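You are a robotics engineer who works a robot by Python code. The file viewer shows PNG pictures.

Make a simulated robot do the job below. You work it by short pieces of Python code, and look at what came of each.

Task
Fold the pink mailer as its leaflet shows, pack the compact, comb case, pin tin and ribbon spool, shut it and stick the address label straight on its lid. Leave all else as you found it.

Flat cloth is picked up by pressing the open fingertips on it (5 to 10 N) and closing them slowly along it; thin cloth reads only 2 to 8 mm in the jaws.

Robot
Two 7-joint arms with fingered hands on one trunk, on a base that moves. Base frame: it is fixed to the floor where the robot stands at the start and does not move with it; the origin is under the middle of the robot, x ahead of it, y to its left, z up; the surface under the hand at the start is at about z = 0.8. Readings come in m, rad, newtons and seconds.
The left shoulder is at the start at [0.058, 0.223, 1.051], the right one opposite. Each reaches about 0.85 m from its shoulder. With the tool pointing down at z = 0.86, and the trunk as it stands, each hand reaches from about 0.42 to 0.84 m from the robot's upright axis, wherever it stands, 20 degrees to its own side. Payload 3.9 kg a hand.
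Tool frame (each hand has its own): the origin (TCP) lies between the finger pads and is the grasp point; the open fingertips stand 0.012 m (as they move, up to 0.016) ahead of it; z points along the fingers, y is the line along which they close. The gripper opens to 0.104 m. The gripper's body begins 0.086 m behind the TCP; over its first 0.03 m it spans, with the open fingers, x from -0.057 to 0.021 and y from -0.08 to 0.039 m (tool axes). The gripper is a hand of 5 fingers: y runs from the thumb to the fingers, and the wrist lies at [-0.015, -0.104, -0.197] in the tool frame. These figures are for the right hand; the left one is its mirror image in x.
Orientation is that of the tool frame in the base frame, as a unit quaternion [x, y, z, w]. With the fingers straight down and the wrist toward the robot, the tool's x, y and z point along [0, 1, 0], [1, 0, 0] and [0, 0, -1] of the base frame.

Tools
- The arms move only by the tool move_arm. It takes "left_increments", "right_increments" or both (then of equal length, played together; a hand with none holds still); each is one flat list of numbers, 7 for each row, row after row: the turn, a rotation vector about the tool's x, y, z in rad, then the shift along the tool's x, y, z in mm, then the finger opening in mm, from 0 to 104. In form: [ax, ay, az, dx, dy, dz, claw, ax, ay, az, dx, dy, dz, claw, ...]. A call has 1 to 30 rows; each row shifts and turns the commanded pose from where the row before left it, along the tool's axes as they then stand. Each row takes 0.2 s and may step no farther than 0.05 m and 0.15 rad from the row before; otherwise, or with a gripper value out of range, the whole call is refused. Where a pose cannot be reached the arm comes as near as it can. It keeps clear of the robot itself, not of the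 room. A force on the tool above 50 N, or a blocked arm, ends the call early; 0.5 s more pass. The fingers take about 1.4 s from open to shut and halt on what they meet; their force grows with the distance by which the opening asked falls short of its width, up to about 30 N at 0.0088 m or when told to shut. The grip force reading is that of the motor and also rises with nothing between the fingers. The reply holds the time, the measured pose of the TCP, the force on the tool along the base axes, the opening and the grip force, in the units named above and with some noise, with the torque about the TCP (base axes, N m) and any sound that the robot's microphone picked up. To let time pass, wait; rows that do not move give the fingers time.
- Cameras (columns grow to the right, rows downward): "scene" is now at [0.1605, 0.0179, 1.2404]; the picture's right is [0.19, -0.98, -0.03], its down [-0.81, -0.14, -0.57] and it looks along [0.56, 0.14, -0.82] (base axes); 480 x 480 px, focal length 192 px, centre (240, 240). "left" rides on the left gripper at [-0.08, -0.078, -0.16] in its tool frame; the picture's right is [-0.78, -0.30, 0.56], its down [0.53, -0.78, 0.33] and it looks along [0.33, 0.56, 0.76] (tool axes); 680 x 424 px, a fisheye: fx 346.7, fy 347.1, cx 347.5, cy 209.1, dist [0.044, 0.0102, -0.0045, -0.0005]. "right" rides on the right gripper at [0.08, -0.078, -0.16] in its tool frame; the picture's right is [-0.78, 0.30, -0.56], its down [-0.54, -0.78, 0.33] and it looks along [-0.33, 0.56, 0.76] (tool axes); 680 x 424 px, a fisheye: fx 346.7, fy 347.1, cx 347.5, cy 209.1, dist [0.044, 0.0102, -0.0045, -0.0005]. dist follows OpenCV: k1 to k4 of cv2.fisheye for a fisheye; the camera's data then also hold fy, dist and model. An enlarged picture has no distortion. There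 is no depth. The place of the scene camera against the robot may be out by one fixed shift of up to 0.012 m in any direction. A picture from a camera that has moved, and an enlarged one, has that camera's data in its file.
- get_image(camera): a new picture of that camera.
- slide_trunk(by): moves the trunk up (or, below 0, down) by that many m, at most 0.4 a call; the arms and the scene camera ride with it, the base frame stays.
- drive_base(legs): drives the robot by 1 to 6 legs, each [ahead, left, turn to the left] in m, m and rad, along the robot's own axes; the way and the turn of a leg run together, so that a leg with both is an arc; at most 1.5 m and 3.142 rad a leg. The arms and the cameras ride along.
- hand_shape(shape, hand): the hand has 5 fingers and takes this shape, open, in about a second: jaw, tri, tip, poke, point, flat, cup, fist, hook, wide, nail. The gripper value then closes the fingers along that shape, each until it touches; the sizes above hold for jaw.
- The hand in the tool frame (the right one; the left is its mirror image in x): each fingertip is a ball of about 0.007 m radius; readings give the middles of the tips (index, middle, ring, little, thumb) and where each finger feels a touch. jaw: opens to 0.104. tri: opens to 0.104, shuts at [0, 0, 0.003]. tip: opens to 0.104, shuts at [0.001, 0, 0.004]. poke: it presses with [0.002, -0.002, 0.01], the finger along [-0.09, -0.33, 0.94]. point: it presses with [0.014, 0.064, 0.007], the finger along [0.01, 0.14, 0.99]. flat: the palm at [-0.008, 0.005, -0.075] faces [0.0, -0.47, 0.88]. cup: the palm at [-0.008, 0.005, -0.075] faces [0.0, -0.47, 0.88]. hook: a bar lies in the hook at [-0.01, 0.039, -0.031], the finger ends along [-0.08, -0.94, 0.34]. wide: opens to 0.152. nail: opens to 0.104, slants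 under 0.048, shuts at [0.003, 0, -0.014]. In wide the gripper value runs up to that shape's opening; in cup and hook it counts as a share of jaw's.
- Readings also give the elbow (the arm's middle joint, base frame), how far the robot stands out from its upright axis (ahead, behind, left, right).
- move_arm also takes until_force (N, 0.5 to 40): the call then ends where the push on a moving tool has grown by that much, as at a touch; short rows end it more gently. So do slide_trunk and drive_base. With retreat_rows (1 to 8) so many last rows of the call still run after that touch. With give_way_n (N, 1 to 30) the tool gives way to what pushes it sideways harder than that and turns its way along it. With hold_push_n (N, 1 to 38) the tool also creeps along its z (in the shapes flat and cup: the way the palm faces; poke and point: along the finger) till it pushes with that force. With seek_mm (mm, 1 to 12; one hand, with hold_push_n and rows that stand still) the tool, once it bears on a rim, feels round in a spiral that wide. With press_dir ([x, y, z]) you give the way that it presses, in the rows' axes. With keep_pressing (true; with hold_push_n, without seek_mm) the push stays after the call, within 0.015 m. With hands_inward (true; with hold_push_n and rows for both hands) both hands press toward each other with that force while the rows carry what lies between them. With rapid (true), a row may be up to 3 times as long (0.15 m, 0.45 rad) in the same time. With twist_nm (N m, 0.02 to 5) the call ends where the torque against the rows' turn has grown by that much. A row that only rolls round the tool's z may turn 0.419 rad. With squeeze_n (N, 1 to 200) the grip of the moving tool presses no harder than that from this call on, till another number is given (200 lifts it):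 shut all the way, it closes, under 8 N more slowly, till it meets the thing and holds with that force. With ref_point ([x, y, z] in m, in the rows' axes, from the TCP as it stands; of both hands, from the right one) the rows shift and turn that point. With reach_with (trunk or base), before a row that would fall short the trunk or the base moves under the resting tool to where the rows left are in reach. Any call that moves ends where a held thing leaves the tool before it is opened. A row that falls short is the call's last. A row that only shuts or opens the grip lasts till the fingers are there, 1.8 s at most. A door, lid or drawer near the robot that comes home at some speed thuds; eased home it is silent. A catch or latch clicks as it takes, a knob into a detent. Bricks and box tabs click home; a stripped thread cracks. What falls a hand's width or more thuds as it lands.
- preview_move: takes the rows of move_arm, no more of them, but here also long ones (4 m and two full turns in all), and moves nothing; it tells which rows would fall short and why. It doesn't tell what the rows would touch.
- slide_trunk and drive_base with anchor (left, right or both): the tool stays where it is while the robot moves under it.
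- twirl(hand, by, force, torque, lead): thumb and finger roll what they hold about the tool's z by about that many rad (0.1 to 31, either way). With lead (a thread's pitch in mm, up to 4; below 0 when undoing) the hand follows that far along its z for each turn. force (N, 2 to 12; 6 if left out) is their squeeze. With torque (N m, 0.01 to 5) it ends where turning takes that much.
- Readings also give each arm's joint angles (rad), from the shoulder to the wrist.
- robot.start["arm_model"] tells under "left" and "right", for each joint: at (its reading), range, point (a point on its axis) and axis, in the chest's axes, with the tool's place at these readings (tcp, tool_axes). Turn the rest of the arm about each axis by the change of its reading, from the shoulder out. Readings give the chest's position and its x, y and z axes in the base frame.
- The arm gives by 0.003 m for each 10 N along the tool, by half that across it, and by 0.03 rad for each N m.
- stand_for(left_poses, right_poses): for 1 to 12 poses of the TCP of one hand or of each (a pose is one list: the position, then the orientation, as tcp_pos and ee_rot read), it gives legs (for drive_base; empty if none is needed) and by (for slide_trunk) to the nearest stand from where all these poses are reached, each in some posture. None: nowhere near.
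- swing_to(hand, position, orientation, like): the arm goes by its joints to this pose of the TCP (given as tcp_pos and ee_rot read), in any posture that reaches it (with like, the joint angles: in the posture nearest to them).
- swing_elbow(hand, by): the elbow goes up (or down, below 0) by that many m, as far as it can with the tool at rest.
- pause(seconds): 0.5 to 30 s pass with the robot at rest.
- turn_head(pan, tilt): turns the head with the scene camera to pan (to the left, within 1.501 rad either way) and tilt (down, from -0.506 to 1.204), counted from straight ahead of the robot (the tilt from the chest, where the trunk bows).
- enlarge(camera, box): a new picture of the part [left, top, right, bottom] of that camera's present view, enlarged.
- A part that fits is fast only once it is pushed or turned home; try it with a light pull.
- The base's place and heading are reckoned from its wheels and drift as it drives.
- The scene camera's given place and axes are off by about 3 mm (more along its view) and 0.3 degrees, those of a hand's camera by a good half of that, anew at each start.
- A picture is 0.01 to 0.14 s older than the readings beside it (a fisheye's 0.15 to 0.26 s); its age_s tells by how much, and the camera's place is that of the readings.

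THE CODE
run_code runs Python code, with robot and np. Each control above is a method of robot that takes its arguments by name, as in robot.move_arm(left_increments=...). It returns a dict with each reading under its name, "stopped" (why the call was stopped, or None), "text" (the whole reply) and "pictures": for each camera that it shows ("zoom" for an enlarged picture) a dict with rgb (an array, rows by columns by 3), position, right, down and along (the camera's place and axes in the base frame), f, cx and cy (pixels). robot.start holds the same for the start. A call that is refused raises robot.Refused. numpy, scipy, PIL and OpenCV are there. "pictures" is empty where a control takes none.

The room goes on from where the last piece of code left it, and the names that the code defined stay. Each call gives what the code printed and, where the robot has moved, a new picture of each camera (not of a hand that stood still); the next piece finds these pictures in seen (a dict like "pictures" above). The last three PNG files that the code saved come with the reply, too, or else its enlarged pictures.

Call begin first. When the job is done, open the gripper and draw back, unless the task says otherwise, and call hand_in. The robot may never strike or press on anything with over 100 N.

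Request:
begin()

```text
The code runs in /workdir/runs/start0.
time_s: 0.0
left_tcp_pos: [0.428, 0.2129, 1.0741]
left_ee_rot: [0.707, 0.707, -0.001, 0.0]
left_wrist_force: [0.2, 0.4, 0.6]
left_wrist_torque: [-0.01, 0.02, -0.03]
left_finger_gap: 0.1038
left_gripper_force: 0.1
left_shape: jaw
left_fingertips: [[-0.006, 0.0572, 0.003], [0.0107, 0.0592, 0.0038], [0.0278, 0.06, -0.0006], [0.0432, 0.0574, -0.0193], [0.0004, -0.0593, 0.0026]]
left_joint angles: [1.819, 0.86, -0.81, 2.114, 1.403, -2.011, 1.079]
left_elbow: [0.2803, 0.4649, 1.0833]
right_tcp_pos: [0.4471, -0.1568, 1.067]
right_ee_rot: [0.706, 0.708, -0.001, 0.0]
right_wrist_force: [0.4, 0.0, -0.5]
right_wrist_torque: [0.0, -0.03, 0.01]
right_finger_gap: 0.1035
right_gripper_force: 0.1
right_shape: jaw
right_fingertips: [[0.0061, 0.058, 0.0029], [-0.0102, 0.0592, 0.0039], [-0.0282, 0.0582, -0.0005], [-0.0422, 0.0566, -0.019], [-0.0001, -0.0591, 0.0019]]
right_joint angles: [1.854, 0.693, -0.913, 2.061, -1.812, 2.007, -1.962]
right_elbow: [0.3157, -0.4224, 1.0933]
trunk travel left (down, up): [-0.175, 0.216]
robot x, y, heading: [-0.0011, -0.0016, -0.002]
stands out: [0.523, 0.424, 0.539, 0.496]
chest position: [0.0209, 0.0004, 1.057]
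chest axes: [[0.9857, 0.0, -0.1683], [0.0, 1.0, -0.0003], [0.1683, 0.0003, 0.9857]]
head pan, tilt: [0.197, 0.796]
at 0 s; pictures: scene, right, left
```

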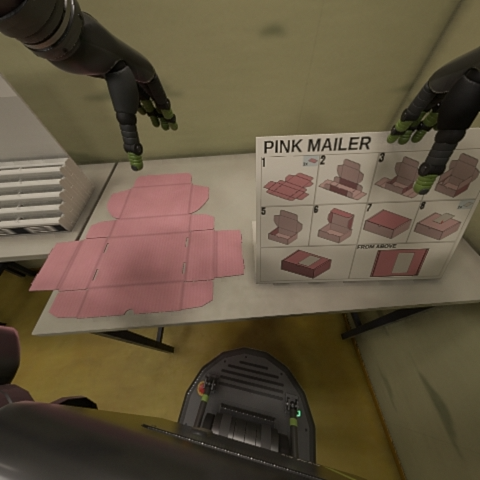

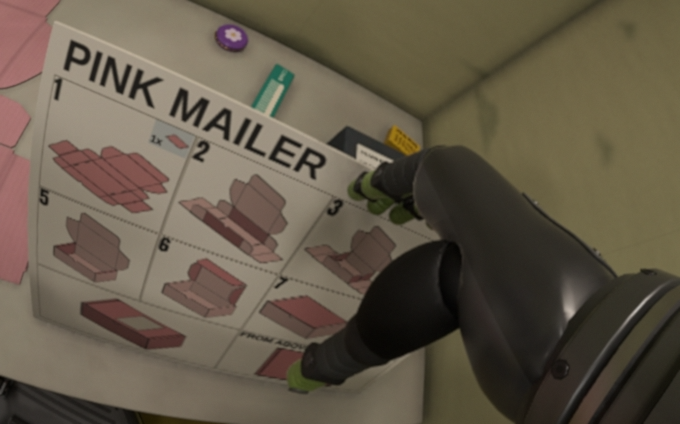

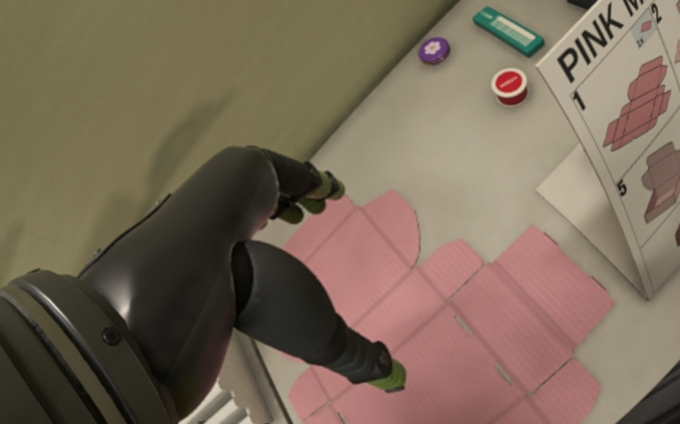

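```python
from PIL import Image
import json
print(robot.start.keys())
print(json.dumps(robot.start['arm_model'],default=str))
for i,b in enumerate([[250,130,370,250],[350,130,480,260],[250,205,370,290]]):
    r=robot.enlarge(camera='scene',box=b)
    p=r['pictures']['zoom']
    print({k:(v if k!='rgb' else v.shape) for k,v in p.items()})
    Image.fromarray(p['rgb']).save(f'z{i}.png')
```

```text
dict_keys(['stopped', 'text', 'time_s', 'left_tcp_pos', 'left_ee_rot', 'left_wrist_force', 'left_wrist_torque', 'left_finger_gap', 'left_gripper_force', 'left_shape', 'left_fingertips', 'left_joint angles', 'left_elbow', 'right_tcp_pos', 'right_ee_rot', 'right_wrist_force', 'right_wrist_torque', 'right_finger_gap', 'right_gripper_force', 'right_shape', 'right_fingertips', 'right_joint angles', 'right_elbow', 'trunk travel left (down, up)', 'robot x, y, heading', 'stands out', 'chest position', 'chest axes', 'head pan, tilt', 'pictures', 'arm_model'])
{"left": {"at": [1.81828, 0.85992, -0.80948, 2.11394, 1.40412, -2.01114, 1.07826], "range": [[-1.15192, 2.96706], [-0.40143, 2.56563], [-2.56563, 2.56563], [0.03491, 2.51327], [-2.86234, 2.86234], [-2.00713, 2.00713], [-3.00197, 3.00197]], "point": [[0.0381, 0.1532, 0.0004], [0.0381, 0.2227, 0.0005], [0.1002, 0.2972, 0.0163], [0.2524, 0.4615, 0.0694], [0.2653, 0.3926, 0.1389], [0.2617, 0.2288, 0.2633], [0.3017, 0.2288, 0.2256]], "axis": [[0.0, -1.0, -0.0003], [-0.2467, -0.0003, 0.9691], [-0.6323, -0.7577, -0.1612], [0.6852, -0.45, -0.5727], [0.0175, 0.7962, -0.6047], [-0.6043, -0.4734, -0.6409], [-0.728, 0.0013, 0.6855]], "slides": [false, false, false, false, false, false, false], "tcp": [0.3979, 0.2135, 0.0865], "tool_axes": [[0.0004, 1.0, -0.0014], [0.9856, -0.0002, 0.1689], [0.1689, -0.0014, -0.9856]]}, "right": {"at": [1.85319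, 0.69237, -0.91298, 2.06141, -1.81165, 2.00748, -1.96105], "range": [[-1.15192, 2.96706], [-0.40143, 2.56563], [-2.56563, 2.56563], [0.03491, 2.51327], [-2.86234, 2.86234], [-2.00713, 2.00713], [-3.00197, 3.00197]], "point": [[0.0381, -0.1539, 0.0004], [0.0381, -0.2234, 0.0003], [0.1107, -0.2861, 0.0215], [0.2864, -0.4203, 0.0855], [0.2955, -0.3448, 0.1486], [0.2807, -0.1725, 0.2598], [0.3208, -0.1724, 0.2221]], "axis": [[0.0, -1.0, -0.0003], [0.2803, 0.0003, -0.9599], [0.7389, -0.6384, 0.2156], [-0.5964, -0.4708, 0.65], [-0.0717, 0.8379, 0.5411], [-0.634, 0.3805, -0.6732], [0.7281, 0.0003, -0.6855]], "slides": [false, false, false, false, false, false, false], "tcp": [0.417, -0.1574, 0.0831], "tool_axes": [[-0.0001, 1.0, 0.0003], [0.9856, 0.0001, 0.1689], [0.1689, 0.0003, -0.9856]]}}
{'position': array([0.1605, 0.0179, 1.2404]), 'right': array([ 0.1932, -0.9806, -0.0327]), 'down': array([-0.808 , -0.1401, -0.5722]), 'along': array([ 0.5566,  0.137 , -0.8194]), 'f': 766.7, 'cx': -40.0, 'cy': 440.0, 'age_s': 0.031, 'rgb': (480, 480, 3)}
{'position': array([0.1605, 0.0179, 1.2404]), 'right': array([ 0.1932, -0.9806, -0.0327]), 'down': array([-0.808 , -0.1401, -0.5722]), 'along': array([ 0.5566,  0.137 , -0.8194]), 'f': 707.7, 'cx': -406.2, 'cy': 406.2, 'age_s': 0.031, 'rgb': (480, 480, 3)}
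{'position': array([0.1605, 0.0179, 1.2404]), 'right': array([ 0.1932, -0.9806, -0.0327]), 'down': array([-0.808 , -0.1401, -0.5722]), 'along': array([ 0.5566,  0.137 , -0.8194]), 'f': 766.7, 'cx': -40.0, 'cy': 210.0, 'age_s': 0.031, 'rgb': (480, 480, 3)}
at 0 s; pictures: z0.png, z1.png, z2.png
```

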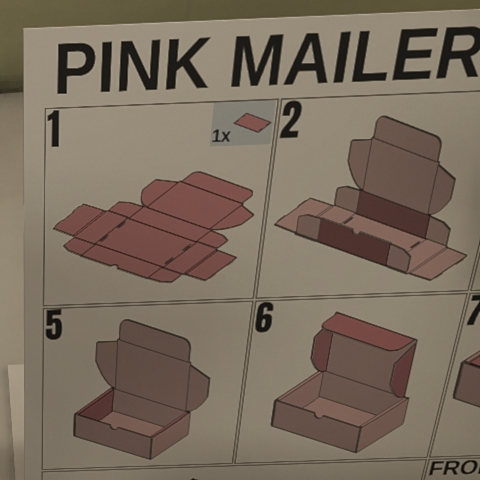

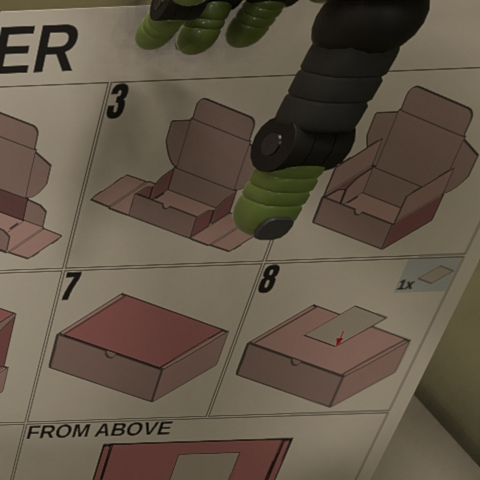

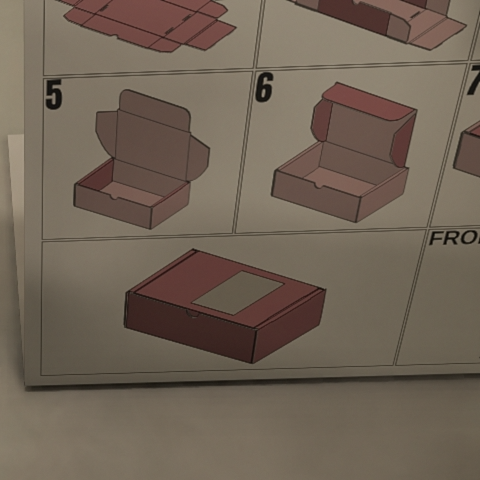

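```python
def zoom(cam,box):
    r=robot.enlarge(camera=cam,box=list(map(int,box)))
    return r['pictures']['zoom']
def save(p,name,scale=1):
    im=Image.fromarray(p['rgb'] if isinstance(p,dict) else p)
    if scale!=1: im=im.resize((int(im.width*scale),int(im.height*scale)),Image.LANCZOS)
    im.save(name)
def montage(ps,name,cols=2,gain=1.0):
    ims=[(p['rgb'] if isinstance(p,dict) else p) for p in ps]
    h=max(i.shape[0] for i in ims); w=max(i.shape[1] for i in ims)
    rows=(len(ims)+cols-1)//cols
    M=np.zeros((h*rows,w*cols,3),np.uint8)
    for k,i in enumerate(ims):
        M[(k//cols)*h:(k//cols)*h+i.shape[0],(k%cols)*w:(k%cols)*w+i.shape[1]]=i
    M=np.clip(M*gain,0,255).astype(np.uint8)
    Image.fromarray(M).save(name)
ps=[zoom('scene',b) for b in [[258,150,322,214],[312,148,376,212],[366,146,430,210],[416,140,480,204]]]
montage(ps,'a.png',2,1.5)
ps=[zoom('scene',b) for b in [[256,195,320,259],[305,195,369,259],[405,195,469,259],[350,225,445,295]]]
montage(ps,'b.png',2,1.5)
save(zoom('scene',[20,120,260,360]),'c.png',2)
```

```text
at 0 s; pictures: a.png, b.png, c.png
```

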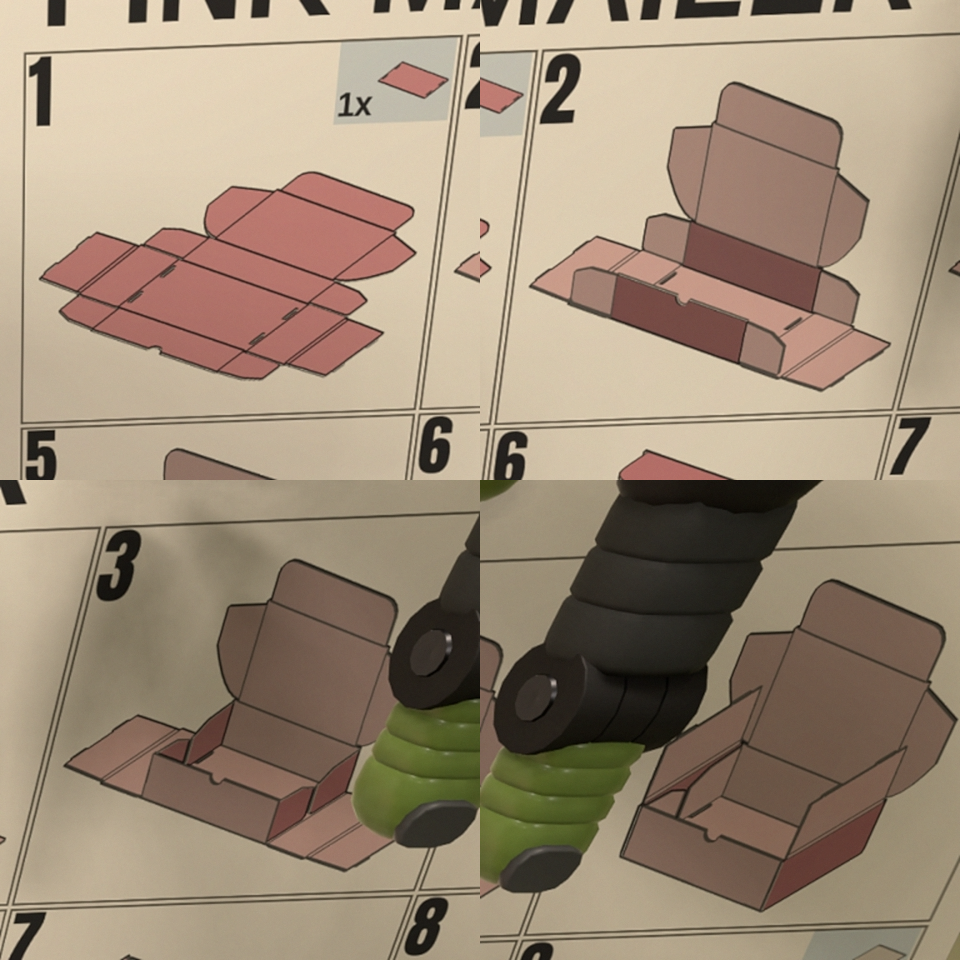

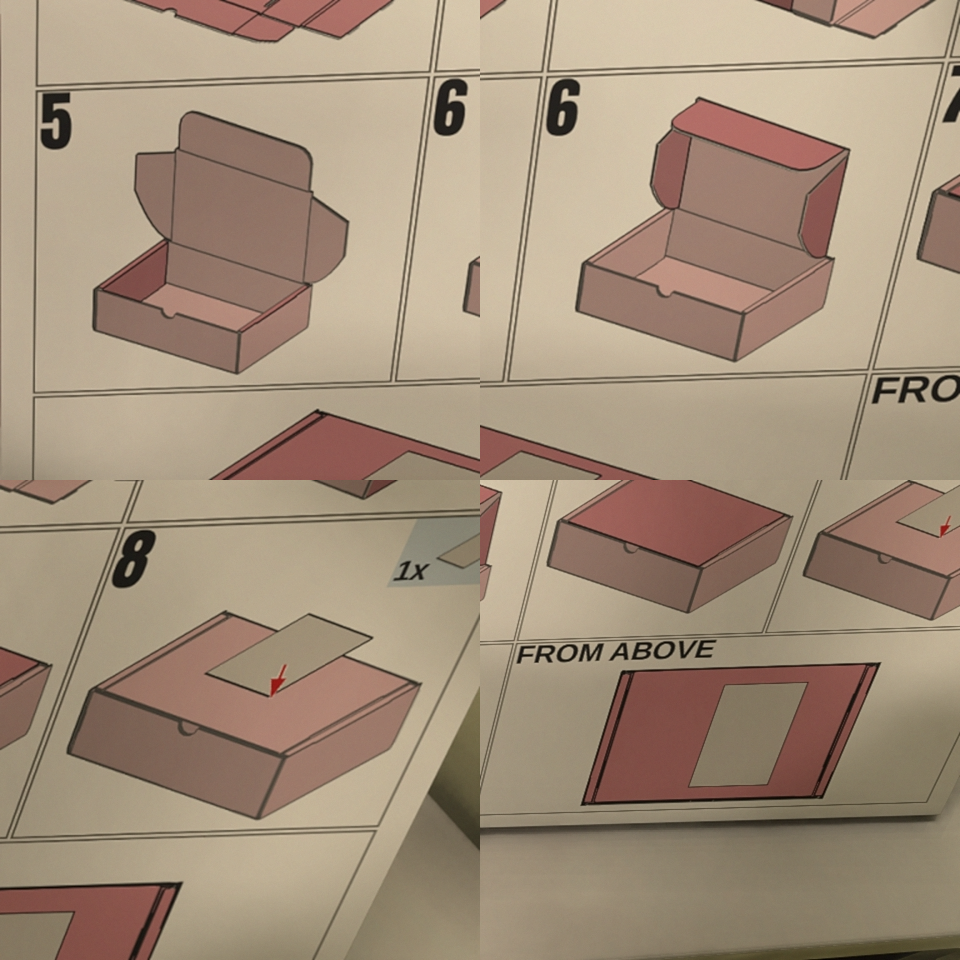

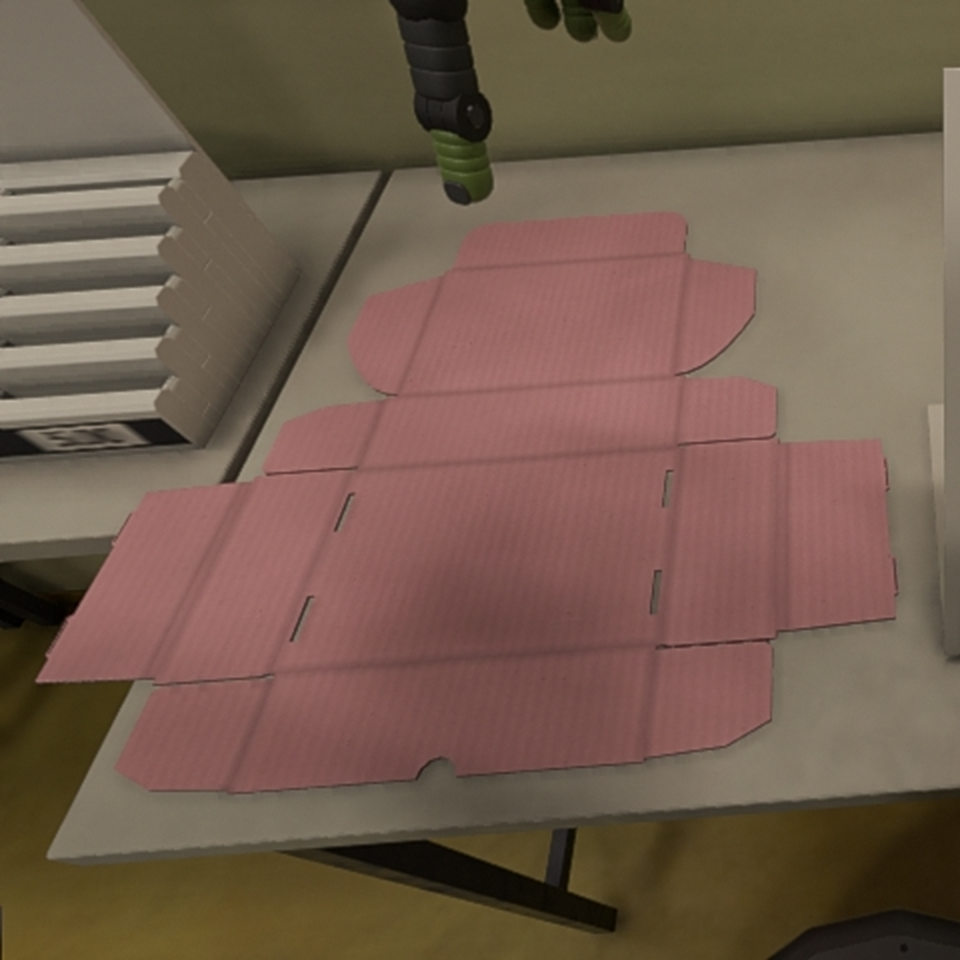

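```python
import cv2, time
from scipy.spatial.transform import Rotation as Rot
np.set_printoptions(precision=4,suppress=True,linewidth=160)
def ray(p,u,v):
    if p.get('model')=='fisheye' or 'dist' in p and p['dist'] is not None and len(p['dist'])==4:
        K=np.array([[p['f'],0,p['cx']],[0,p.get('fy',p['f']),p['cy']],[0,0,1.]])
        xy=cv2.fisheye.undistortPoints(np.array([[[u,v]]],float),K,np.array(p['dist'],float))[0,0]
        x,y=xy
    else:
        x=(u-p['cx'])/p['f']; y=(v-p['cy'])/p['f']
    d=np.array(p['right'])*x+np.array(p['down'])*y+np.array(p['along'])
    return np.array(p['position'],float),d/np.linalg.norm(d)
def onz(p,u,v,z=0.8):
    o,d=ray(p,u,v); return o+d*(z-o[2])/d[2]
def proj(p,P):
    P=np.atleast_2d(np.array(P,float))-np.array(p['position'])
    c=np.stack([P@np.array(p['right']),P@np.array(p['down']),P@np.array(p['along'])],1)
    if 'dist' in p and p['dist'] is not None and len(p['dist'])==4:
        r=np.hypot(c[:,0],c[:,1]); th=np.arctan2(r,c[:,2]); k=p['dist']
        td=th*(1+k[0]*th**2+k[1]*th**4+k[2]*th**6+k[3]*th**8)
        return np.stack([p['f']*td*c[:,0]/(r+1e-12)+p['cx'],p.get('fy',p['f'])*td*c[:,1]/(r+1e-12)+p['cy']],1)
    return np.stack([p['f']*c[:,0]/c[:,2]+p['cx'],p['f']*c[:,1]/c[:,2]+p['cy']],1)
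def tri(*rays):
    A=np.zeros((3,3));b=np.zeros(3)
    for o,d in rays:
        M=np.eye(3)-np.outer(d,d);A+=M;b+=M@o
    P=np.linalg.solve(A,b)
    return P,[round(float(np.linalg.norm(np.cross(P-o,d))),4) for o,d in rays]
def img(cam): return robot.get_image(camera=cam)['pictures'][cam]
def ortho(p,x0,x1,y0,y1,z=0.8,res=0.001,grid=0.05):
    # top view: up=+x, left=+y
    xs=np.arange(x1,x0,-res); ys=np.arange(y1,y0,-res)
    X,Y=np.meshgrid(xs,ys,indexing='ij')
    uv=proj(p,np.stack([X.ravel(),Y.ravel(),np.full(X.size,z)],1)).astype(np.float32)
    im=cv2.remap(p['rgb'],uv[:,0].reshape(X.shape),uv[:,1].reshape(X.shape),cv2.INTER_CUBIC)
    im=np.ascontiguousarray(im)
    if grid:
        for gx in np.arange(np.ceil(x0/grid)*grid,x1,grid):
            r=int(round((x1-gx)/res)); cv2.line(im,(0,r),(12,r),(255,255,0),1); cv2.putText(im,f'{gx:.2f}',(14,r+4),0,0.35,(255,255,0),1)
        for gy in np.arange(np.ceil(y0/grid)*grid,y1,grid):
            c=int(round((y1-gy)/res)); cv2.line(im,(c,0),(c,12),(255,255,0),1); cv2.putText(im,f'{gy:.2f}',(c-14,24),0,0.35,(255,255,0),1)
    return im
S0=img('scene');L0=img('left');R0=img('right')
print({k:v for k,v in L0.items() if k!='rgb'})
ps=[]
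for pan,tilt in [(1.2,0.6),(0.6,0.6),(-0.4,0.6),(-1.2,0.6)]:
    r=robot.turn_head(pan=pan,tilt=tilt); ps.append(img('scene'))
montage(ps,'a.png',2,1.2)
robot.turn_head(pan=0.5,tilt=0.85)
S1=img('scene')
```

```text
{'position': array([0.3525, 0.1354, 1.2355]), 'right': array([-0.2961, -0.777 , -0.5555]), 'down': array([-0.7775,  0.5339, -0.3322]), 'along': array([ 0.5548,  0.3335, -0.7623]), 'f': 346.7, 'cx': 347.5, 'cy': 209.1, 'fy': 347.1, 'dist': array([ 0.044 ,  0.0102, -0.0045, -0.0005]), 'model': 'fisheye', 'age_s': 0.214}
at 8 s; pictures: scene, a.png
```

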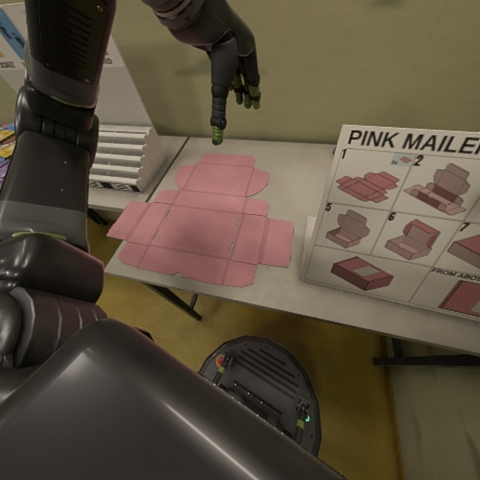

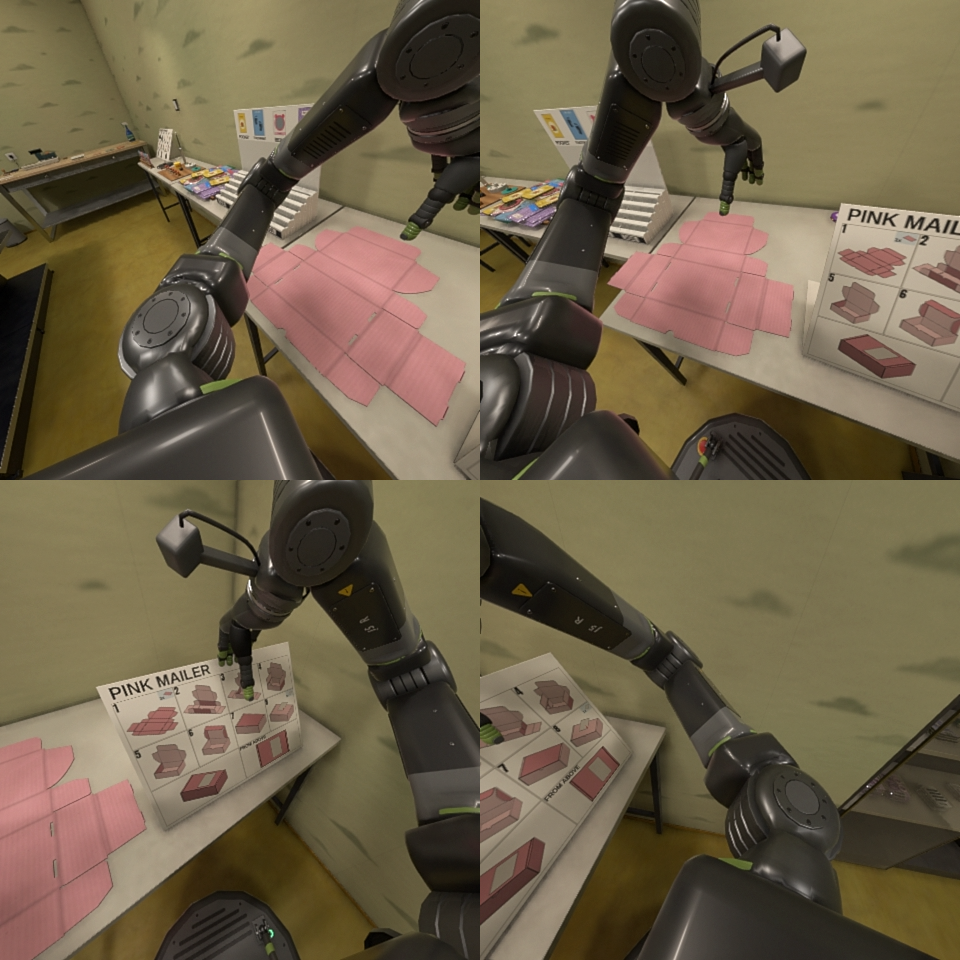

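```python
robot.turn_head(pan=0.2,tilt=0.8)
Z1=zoom('scene',[20,120,260,360])
o=ortho(Z1,0.25,0.95,-0.05,0.65,res=0.00075)
save(o,'a.png')
r=robot.slide_trunk(by=0.2); print(r['text'])
robot.turn_head(pan=-0.1,tilt=0.75)
S2=img('scene');R2=img('right');L2=img('left')
save(zoom('scene',[180,100,400,320]),'b.png',2)
```

```text
time_s: 12.7
left_tcp_pos: [0.4304, 0.2131, 1.2725]
left_ee_rot: [0.707, 0.707, 0.0, 0.001]
left_wrist_force: [0.5, -0.2, 0.1]
left_wrist_torque: [0.03, -0.01, -0.01]
left_finger_gap: 0.1038
left_gripper_force: 0.0
left_shape: jaw
left_fingertips: [[-0.006, 0.0572, 0.003], [0.0107, 0.0592, 0.0038], [0.0278, 0.06, -0.0006], [0.0432, 0.0574, -0.0193], [0.0004, -0.0593, 0.0026]]
left_joint angles: [1.534, 0.77, -0.747, 1.991, 1.223, -2.014, 0.942]
left_elbow: [0.256, 0.4425, 1.2651]
right_tcp_pos: [0.4479, -0.1559, 1.2655]
right_ee_rot: [0.707, 0.707, 0.001, 0.0]
right_wrist_force: [-0.1, 0.2, -0.8]
right_wrist_torque: [0.0, 0.01, -0.01]
right_finger_gap: 0.1035
right_gripper_force: 0.2
right_shape: jaw
right_fingertips: [[0.0061, 0.058, 0.0029], [-0.0102, 0.0592, 0.0039], [-0.0282, 0.0582, -0.0005], [-0.0422, 0.0566, -0.019], [-0.0001, -0.0591, 0.0019]]
right_joint angles: [1.752, 0.714, -1.091, 1.932, -1.852, 1.833, -2.046]
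right_elbow: [0.2641, -0.4246, 1.3161]
trunk travel left (down, up): [-0.375, 0.016]
robot x, y, heading: [-0.0011, -0.0016, -0.002]
stands out: [0.523, 0.315, 0.52, 0.498]
chest position: [-0.0275, 0.0007, 1.2596]
chest axes: [[1.0, 0.0, -0.0033], [0.0, 1.0, -0.0002], [0.0033, 0.0002, 1.0]]
head pan, tilt: [0.202, 0.799]
at 14 s; pictures: scene, right, left, a.png, b.png
```

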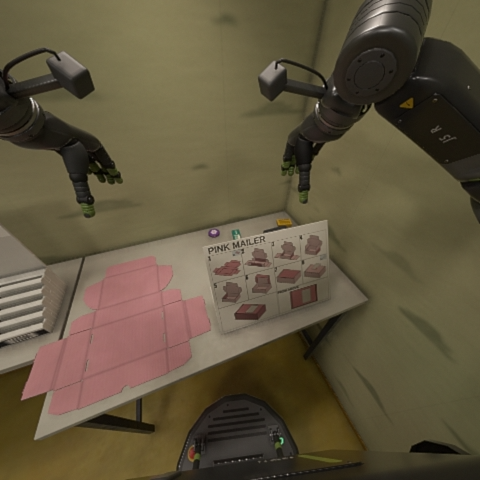

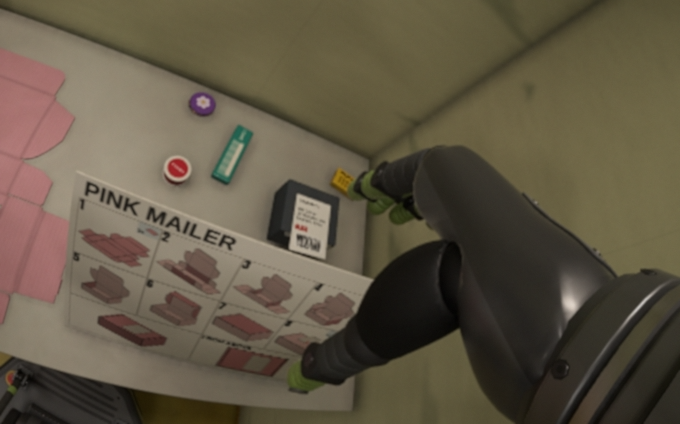

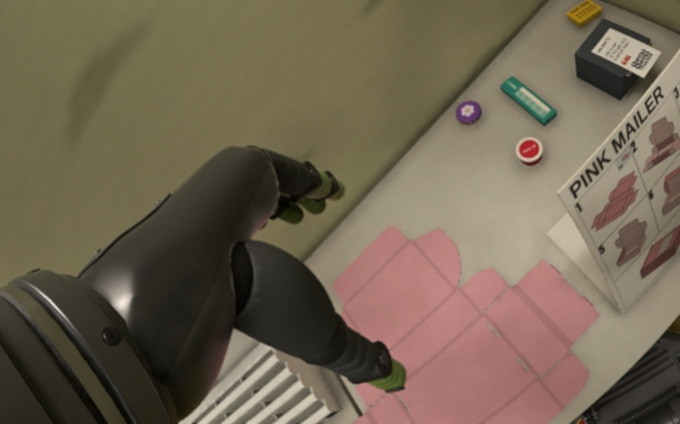

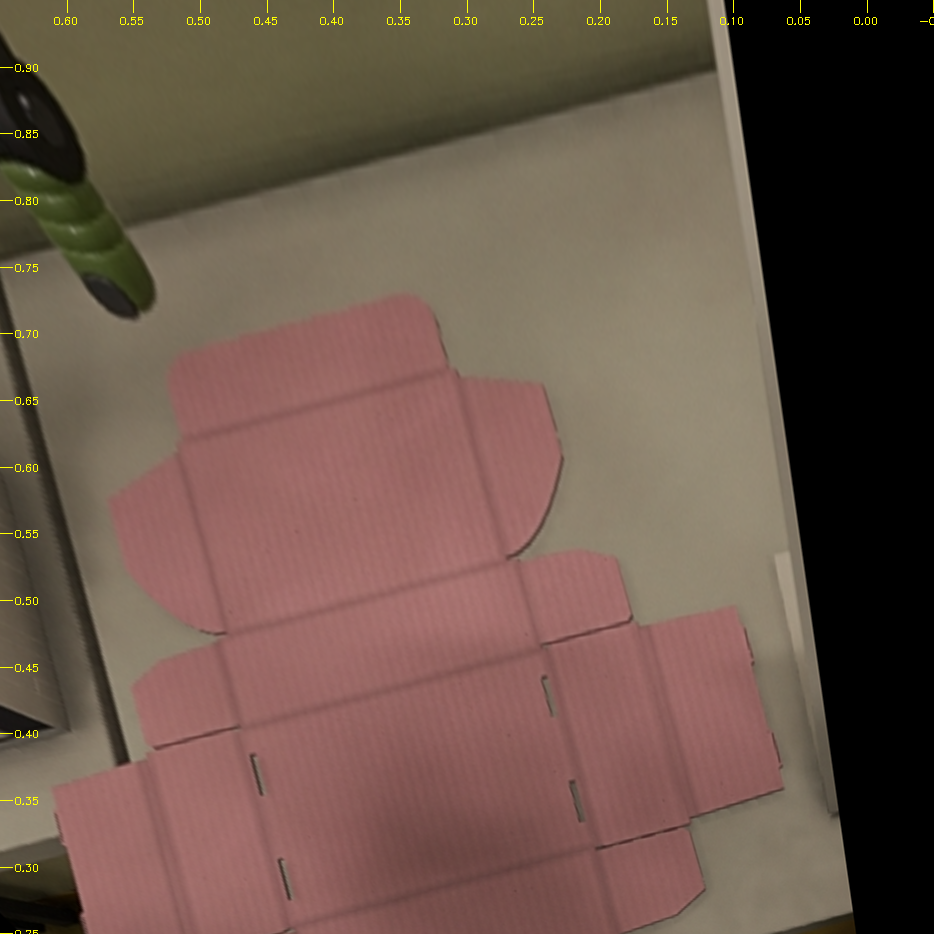

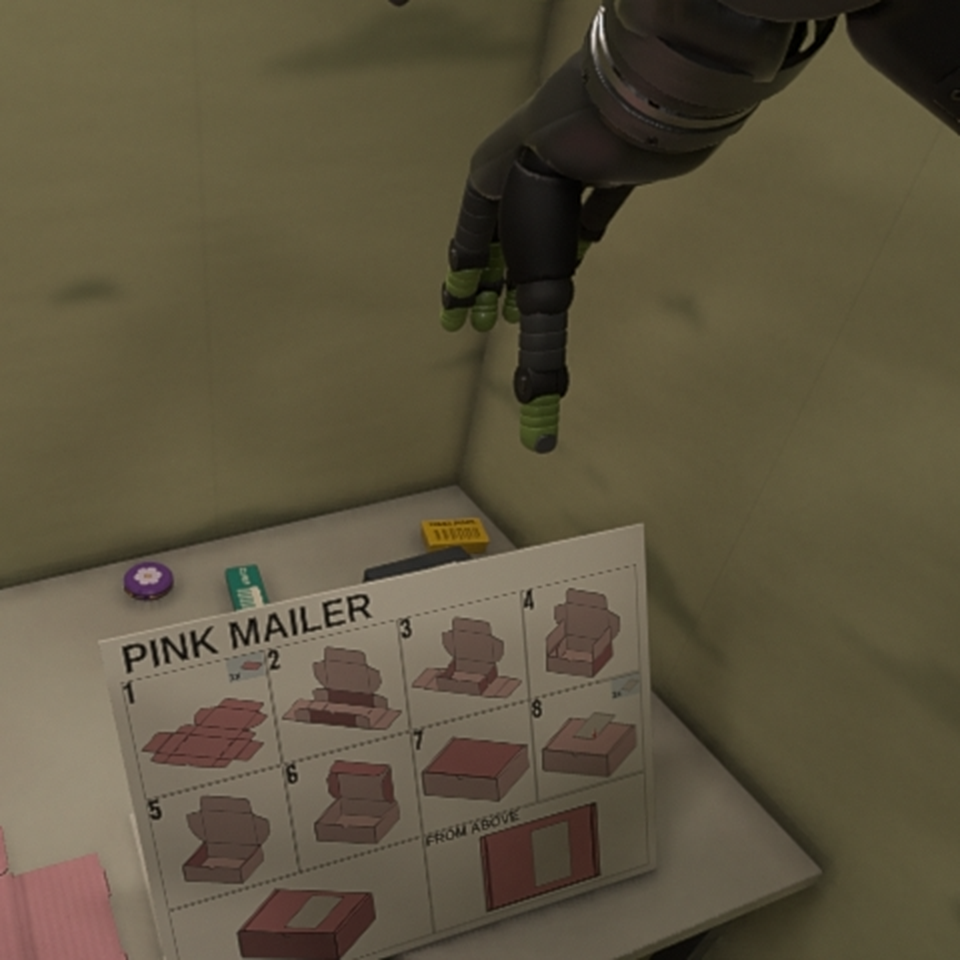

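```python
ZR=zoom('right',[140,70,380,290]); ZL=zoom('left',[440,0,680,200])
print(ZR['rgb'].shape,ZL['rgb'].shape)
save(ZR,'a.png',1.5); save(ZL,'b.png',1.5)
robot.turn_head(pan=0.6,tilt=0.95)
S3=img('scene')
uv=proj(S3,[0.42,0.35,0.8])[0]; print(uv)
Z3=zoom('scene',[uv[0]-110,uv[1]-100,uv[0]+110,uv[1]+120])
save(Z3,'c.png',2)
```

```text
(680, 680, 3) (680, 680, 3)
[228.9356 238.6899]
at 15 s; pictures: scene, a.png, b.png, c.png
```

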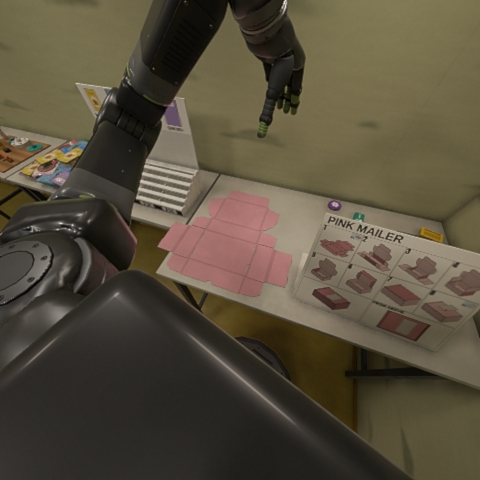

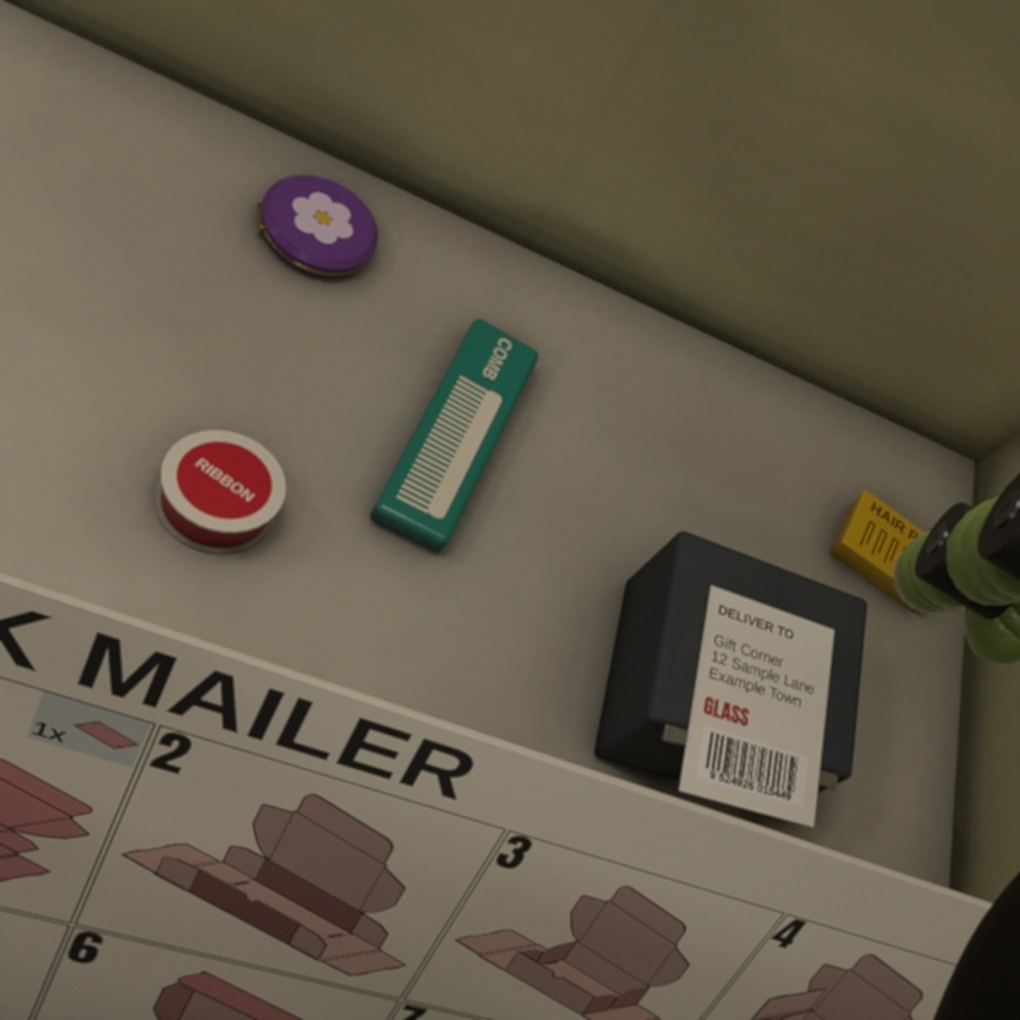

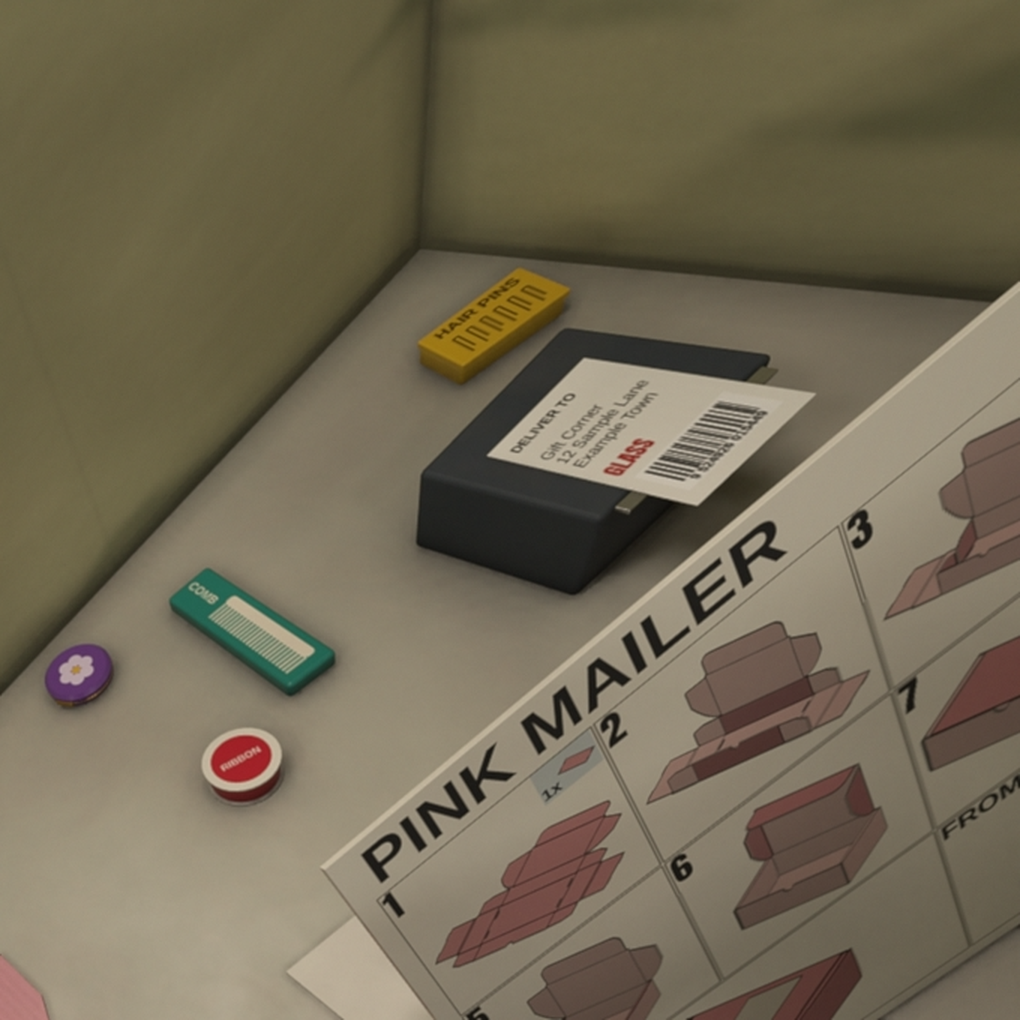

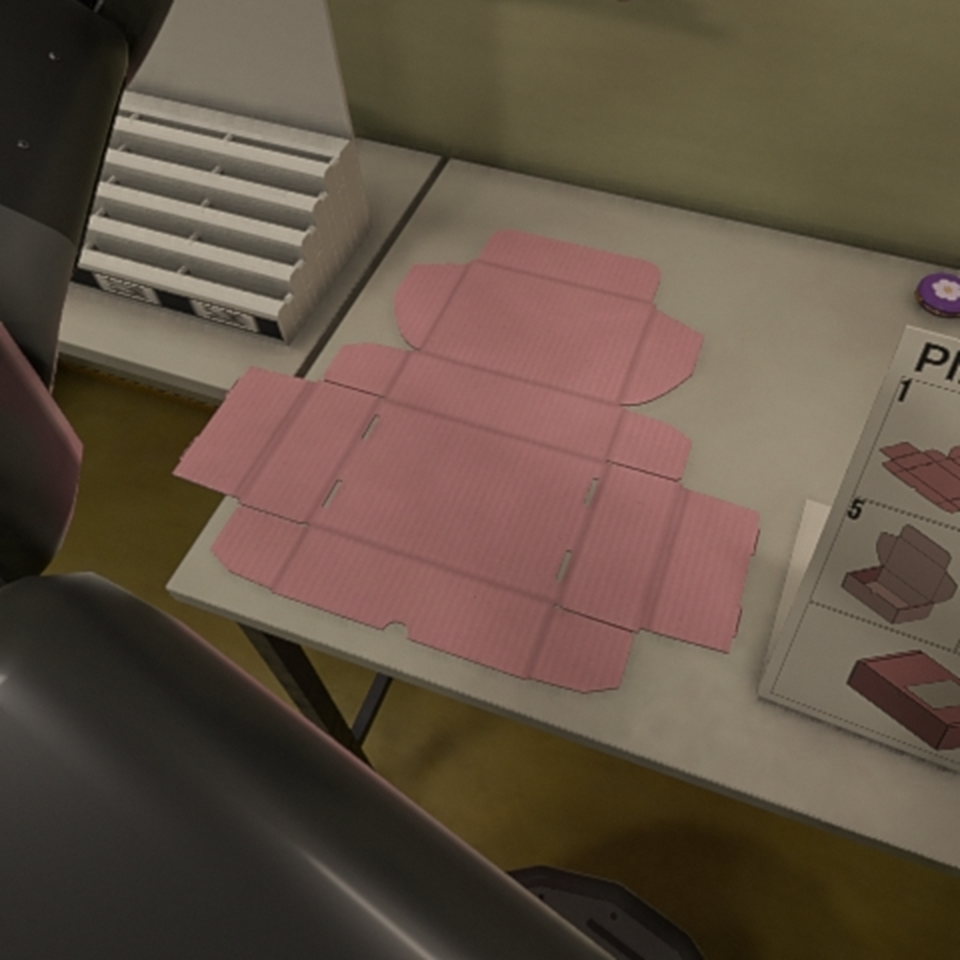

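```python
def T(a,ua,sa,b,ub,sb): return tri(ray(a,ua[0]/sa,ua[1]/sa),ray(b,ub[0]/sb,ub[1]/sb))
pts={'compact':((322,217),(76,669)),'ribbon':((224,480),(240,759)),'label_tl':((711,586),(487,456)),'label_tr':((834,629),(584,358)),
'label_bl':((679,791),(697,505)),'label_br':((814,826),(816,393)),'corner':((975,460),(420,250)),'comb_tl':((478,320),(170,598)),'comb_tr':((538,353),(208,569)),'comb_bl':((372,512),(290,685)),'comb_br':((442,540),(334,653)),
'pins_tl':((864,491),(419,342)),'disp_tl':((682,533),(422,473)),'disp_tr':((866,598),(566,329))}
for k,(a,b) in pts.items(): print(k,T(ZR,a,1.5,ZL,b,1.5))
# blank from scene at two heights
for k,a,b in [('floorFL',(273,675),(305,523)),('floorFR',(657,648),(557,606)),('floorBL',(357,468),(380,397)),('floorBR',(678,445),(609,461)),('tableFL',(48,855),(167,587)),('tableBL',(392,171),(450,159))]:
    print(k,T(Z1,a,2,Z3,b,2), onz(Z3,b[0]/2,b[1]/2))
```

```text
compact (array([0.8377, 0.0547, 0.8186]), [0.0027, 0.0027])
ribbon (array([0.6708, 0.008 , 0.8266]), [0.0023, 0.0023])
label_tl (array([ 0.7413, -0.2113,  0.8739]), [0.002, 0.002])
label_tr (array([ 0.7617, -0.2843,  0.8755]), [0.0018, 0.0018])
label_bl (array([ 0.6308, -0.2425,  0.874 ]), [0.0022, 0.0022])
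label_br (array([ 0.6521, -0.3163,  0.8742]), [0.0017, 0.0017])
corner (array([ 1.012 , -0.3639,  0.7992]), [0.0018, 0.0018])
comb_tl (array([ 0.8424, -0.0377,  0.8173]), [0.003, 0.003])
comb_tr (array([ 0.8475, -0.0739,  0.8154]), [0.0017, 0.0017])
comb_bl (array([ 0.7033, -0.052 ,  0.8201]), [0.0041, 0.0041])
comb_br (array([ 0.7091, -0.0874,  0.8192]), [0.002, 0.002])
pins_tl (array([ 0.9046, -0.2866,  0.8226]), [0.0028, 0.0028])
disp_tl (array([ 0.762 , -0.1852,  0.8705]), [0.0024, 0.0024])
disp_tr (array([ 0.7899, -0.2944,  0.8769]), [0.0007, 0.0007])
floorFL (array([0.2488, 0.4194, 0.8122]), [0.0024, 0.0024]) [0.2548 0.4277 0.8   ]
floorFR (array([0.2982, 0.1876, 0.838 ]), [0.0019, 0.0019]) [0.3152 0.1971 0.8   ]
floorBL (array([0.396 , 0.4594, 0.8102]), [0.0017, 0.0017]) [0.4034 0.4665 0.8   ]
floorBR (array([0.4452, 0.23  , 0.8275]), [0.0031, 0.0031]) [0.4659 0.2379 0.8   ]
tableFL (array([0.1384, 0.4677, 0.8188]), [0.0016, 0.0016]) [0.1422 0.4813 0.8   ]
tableBL (array([0.7272, 0.6311, 0.8141]), [0.0043, 0.0043]) [0.7478 0.6443 0.8   ]
at 15 s; pictures: none, as the robot has not moved
```

```python
ps=[]
for pan,tilt in [(1.5,0.35),(1.5,0.8),(-1.5,0.35),(-1.5,0.8)]:
    r=robot.turn_head(pan=pan,tilt=tilt); ps.append(img('scene'))
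SIDE=ps
montage(ps,'a.png',2,1.3)
robot.turn_head(pan=0.0,tilt=0.8)
import os; print(os.cpu_count())
try:
    import matplotlib; print(matplotlib.__version__)
except Exception as e: print(e)
```

```text
2
No module named 'matplotlib'
at 25 s; pictures: scene, a.png
```

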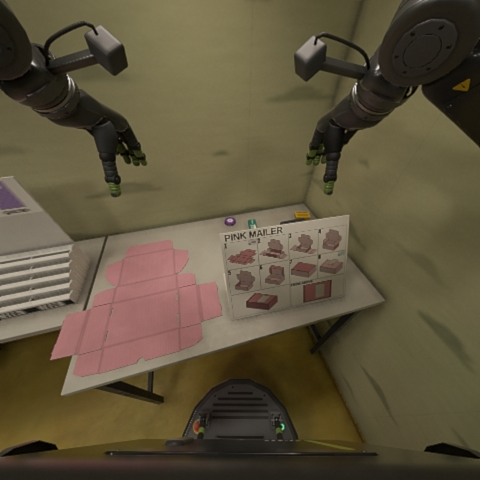

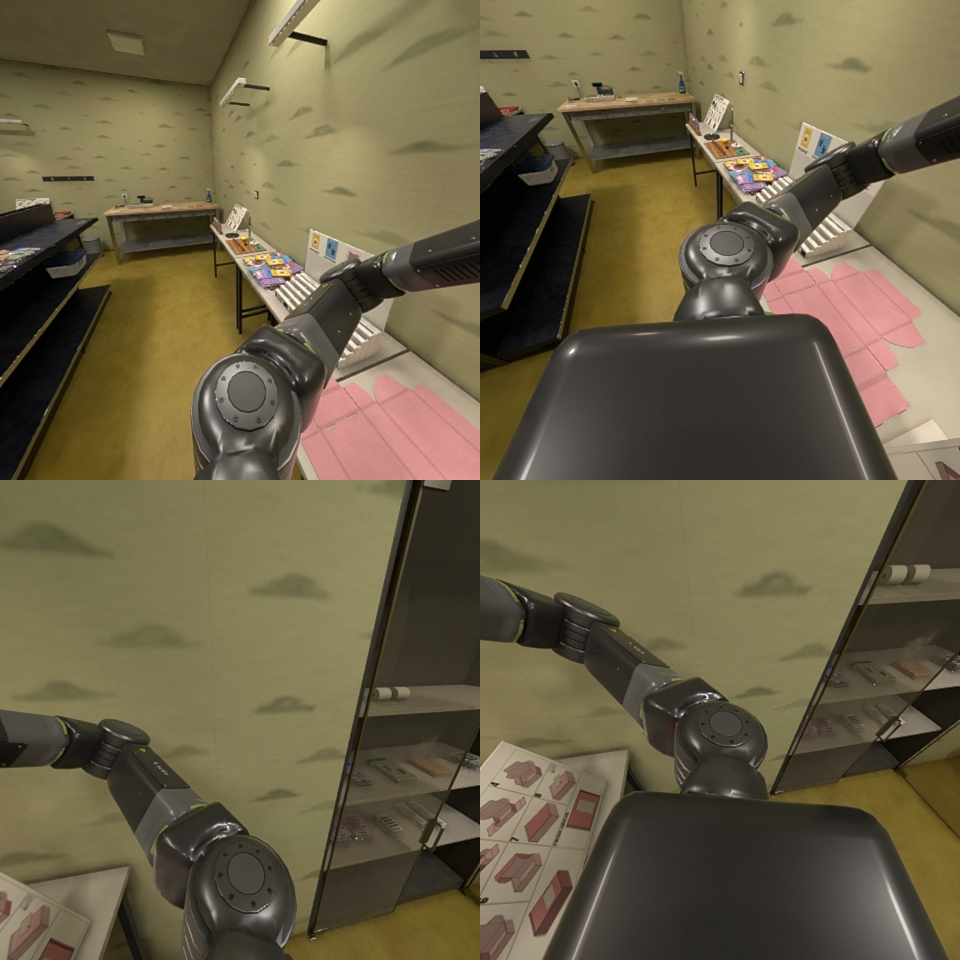

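```python
TH=np.radians(14.9); TO=np.array([0.142,0.481,0.8])
def RT(): return Rot.from_euler('z',TH).as_matrix()
def b2t(P): return (np.array(P,float)-TO)@RT()
def t2b(P): return np.array(P,float)@RT().T+TO
p=SIDE[1]
for uv,z in [((592-480,194),0.1),((556-480,345),0.1),((489-480,368),0.05),((552-480,113),1.0),((484-480,178),1.0),((556-480,158),0.55),((503-480,313),0.55)]:
    print(uv,b2t(onz(p,*uv,z)))
p=SIDE[3]
for uv in [(773-480,797-480),(897-480,768-480),(955-480,855-480)]: print(b2t(onz(p,*uv,0)))
p=SIDE[0]
for uv,z in [((110,287),0.1),((22,478),0.1)]: print(b2t(onz(p,*uv,z)))
print('robot',b2t([0,0,0.8]))
for k,P in dict(compact=[0.8377,0.0547,0.8186],ribbon=[0.6708,0.008,0.8266],ltl=[0.7413,-0.2113,0.8739],ltr=[0.7617,-0.2843,0.8755],lbl=[0.6308,-0.2425,0.874],lbr=[0.6521,-0.3163,0.8742],corner=[1.012,-0.3639,0.8],pins=[0.9046,-0.2866,0.8226],comb=[0.776,-0.063,0.818]).items(): print(k,b2t(P))
# leaflet corners
S4=img('scene')
for k,a,b in [('TL',(256,137),(220,233)),('BL',(257,282),(226,320)),('BR',(447,276),(344,299))]:
    P,e=tri(ray(S0,*a),ray(S4,*b)); print(k,b2t(P),e)
P,e=tri(ray(R2,78,172),ray(L2,557,193)); print('TL hands',b2t(P),e)
P,e=tri(ray(R2,68,328),ray(L2,620,311)); print('BL hands',b2t(P),e)
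print('foot',b2t(onz(L2,547,233)))
```

```text
(112, 194) [-1.1111  2.251  -0.7   ]
(76, 345) [-1.1256  0.365  -0.7   ]
(9, 368) [-1.5239  0.3786 -0.75  ]
(72, 113) [-1.0641  2.2273  0.2   ]
(4, 178) [-1.0602  0.8764  0.2   ]
(76, 158) [-1.3017  2.3597 -0.25  ]
(23, 313) [-1.1115  0.3779 -0.25  ]
[-0.8004 -1.0259 -0.8   ]
[-1.9419 -1.0637 -0.8   ]
[-1.7962 -0.4618 -0.8   ]
[-1.1254  2.2051 -0.7   ]
[-1.0852  0.4733 -0.7   ]
robot [-0.2609 -0.4283  0.    ]
compact [ 0.5627 -0.5909  0.0186]
ribbon [ 0.3894 -0.5931  0.0266]
ltl [ 0.4011 -0.8231  0.0739]
ltr [ 0.4021 -0.8989  0.0755]
lbl [ 0.2863 -0.8249  0.074 ]
lbr [ 0.2879 -0.9017  0.0742]
corner [ 0.6235 -1.0402  0.    ]
pins [ 0.5396 -0.9379  0.0226]
comb [ 0.4728 -0.6887  0.018 ]
TL [ 0.2232 -0.4959  0.2745] [0.0008, 0.0008]
BL [-0.0622 -0.4594  0.3531] [0.003, 0.003]
BR [ 0.0237 -0.8553  0.0779] [0.0062, 0.0062]
TL hands [ 0.2233 -0.4931  0.2604] [0.0018, 0.0018]
BL hands [ 0.072  -0.4898 -0.0188] [0.0068, 0.0068]
foot [ 0.2654 -0.4977  0.    ]
at 25 s; pictures: none, as the robot has not moved
```

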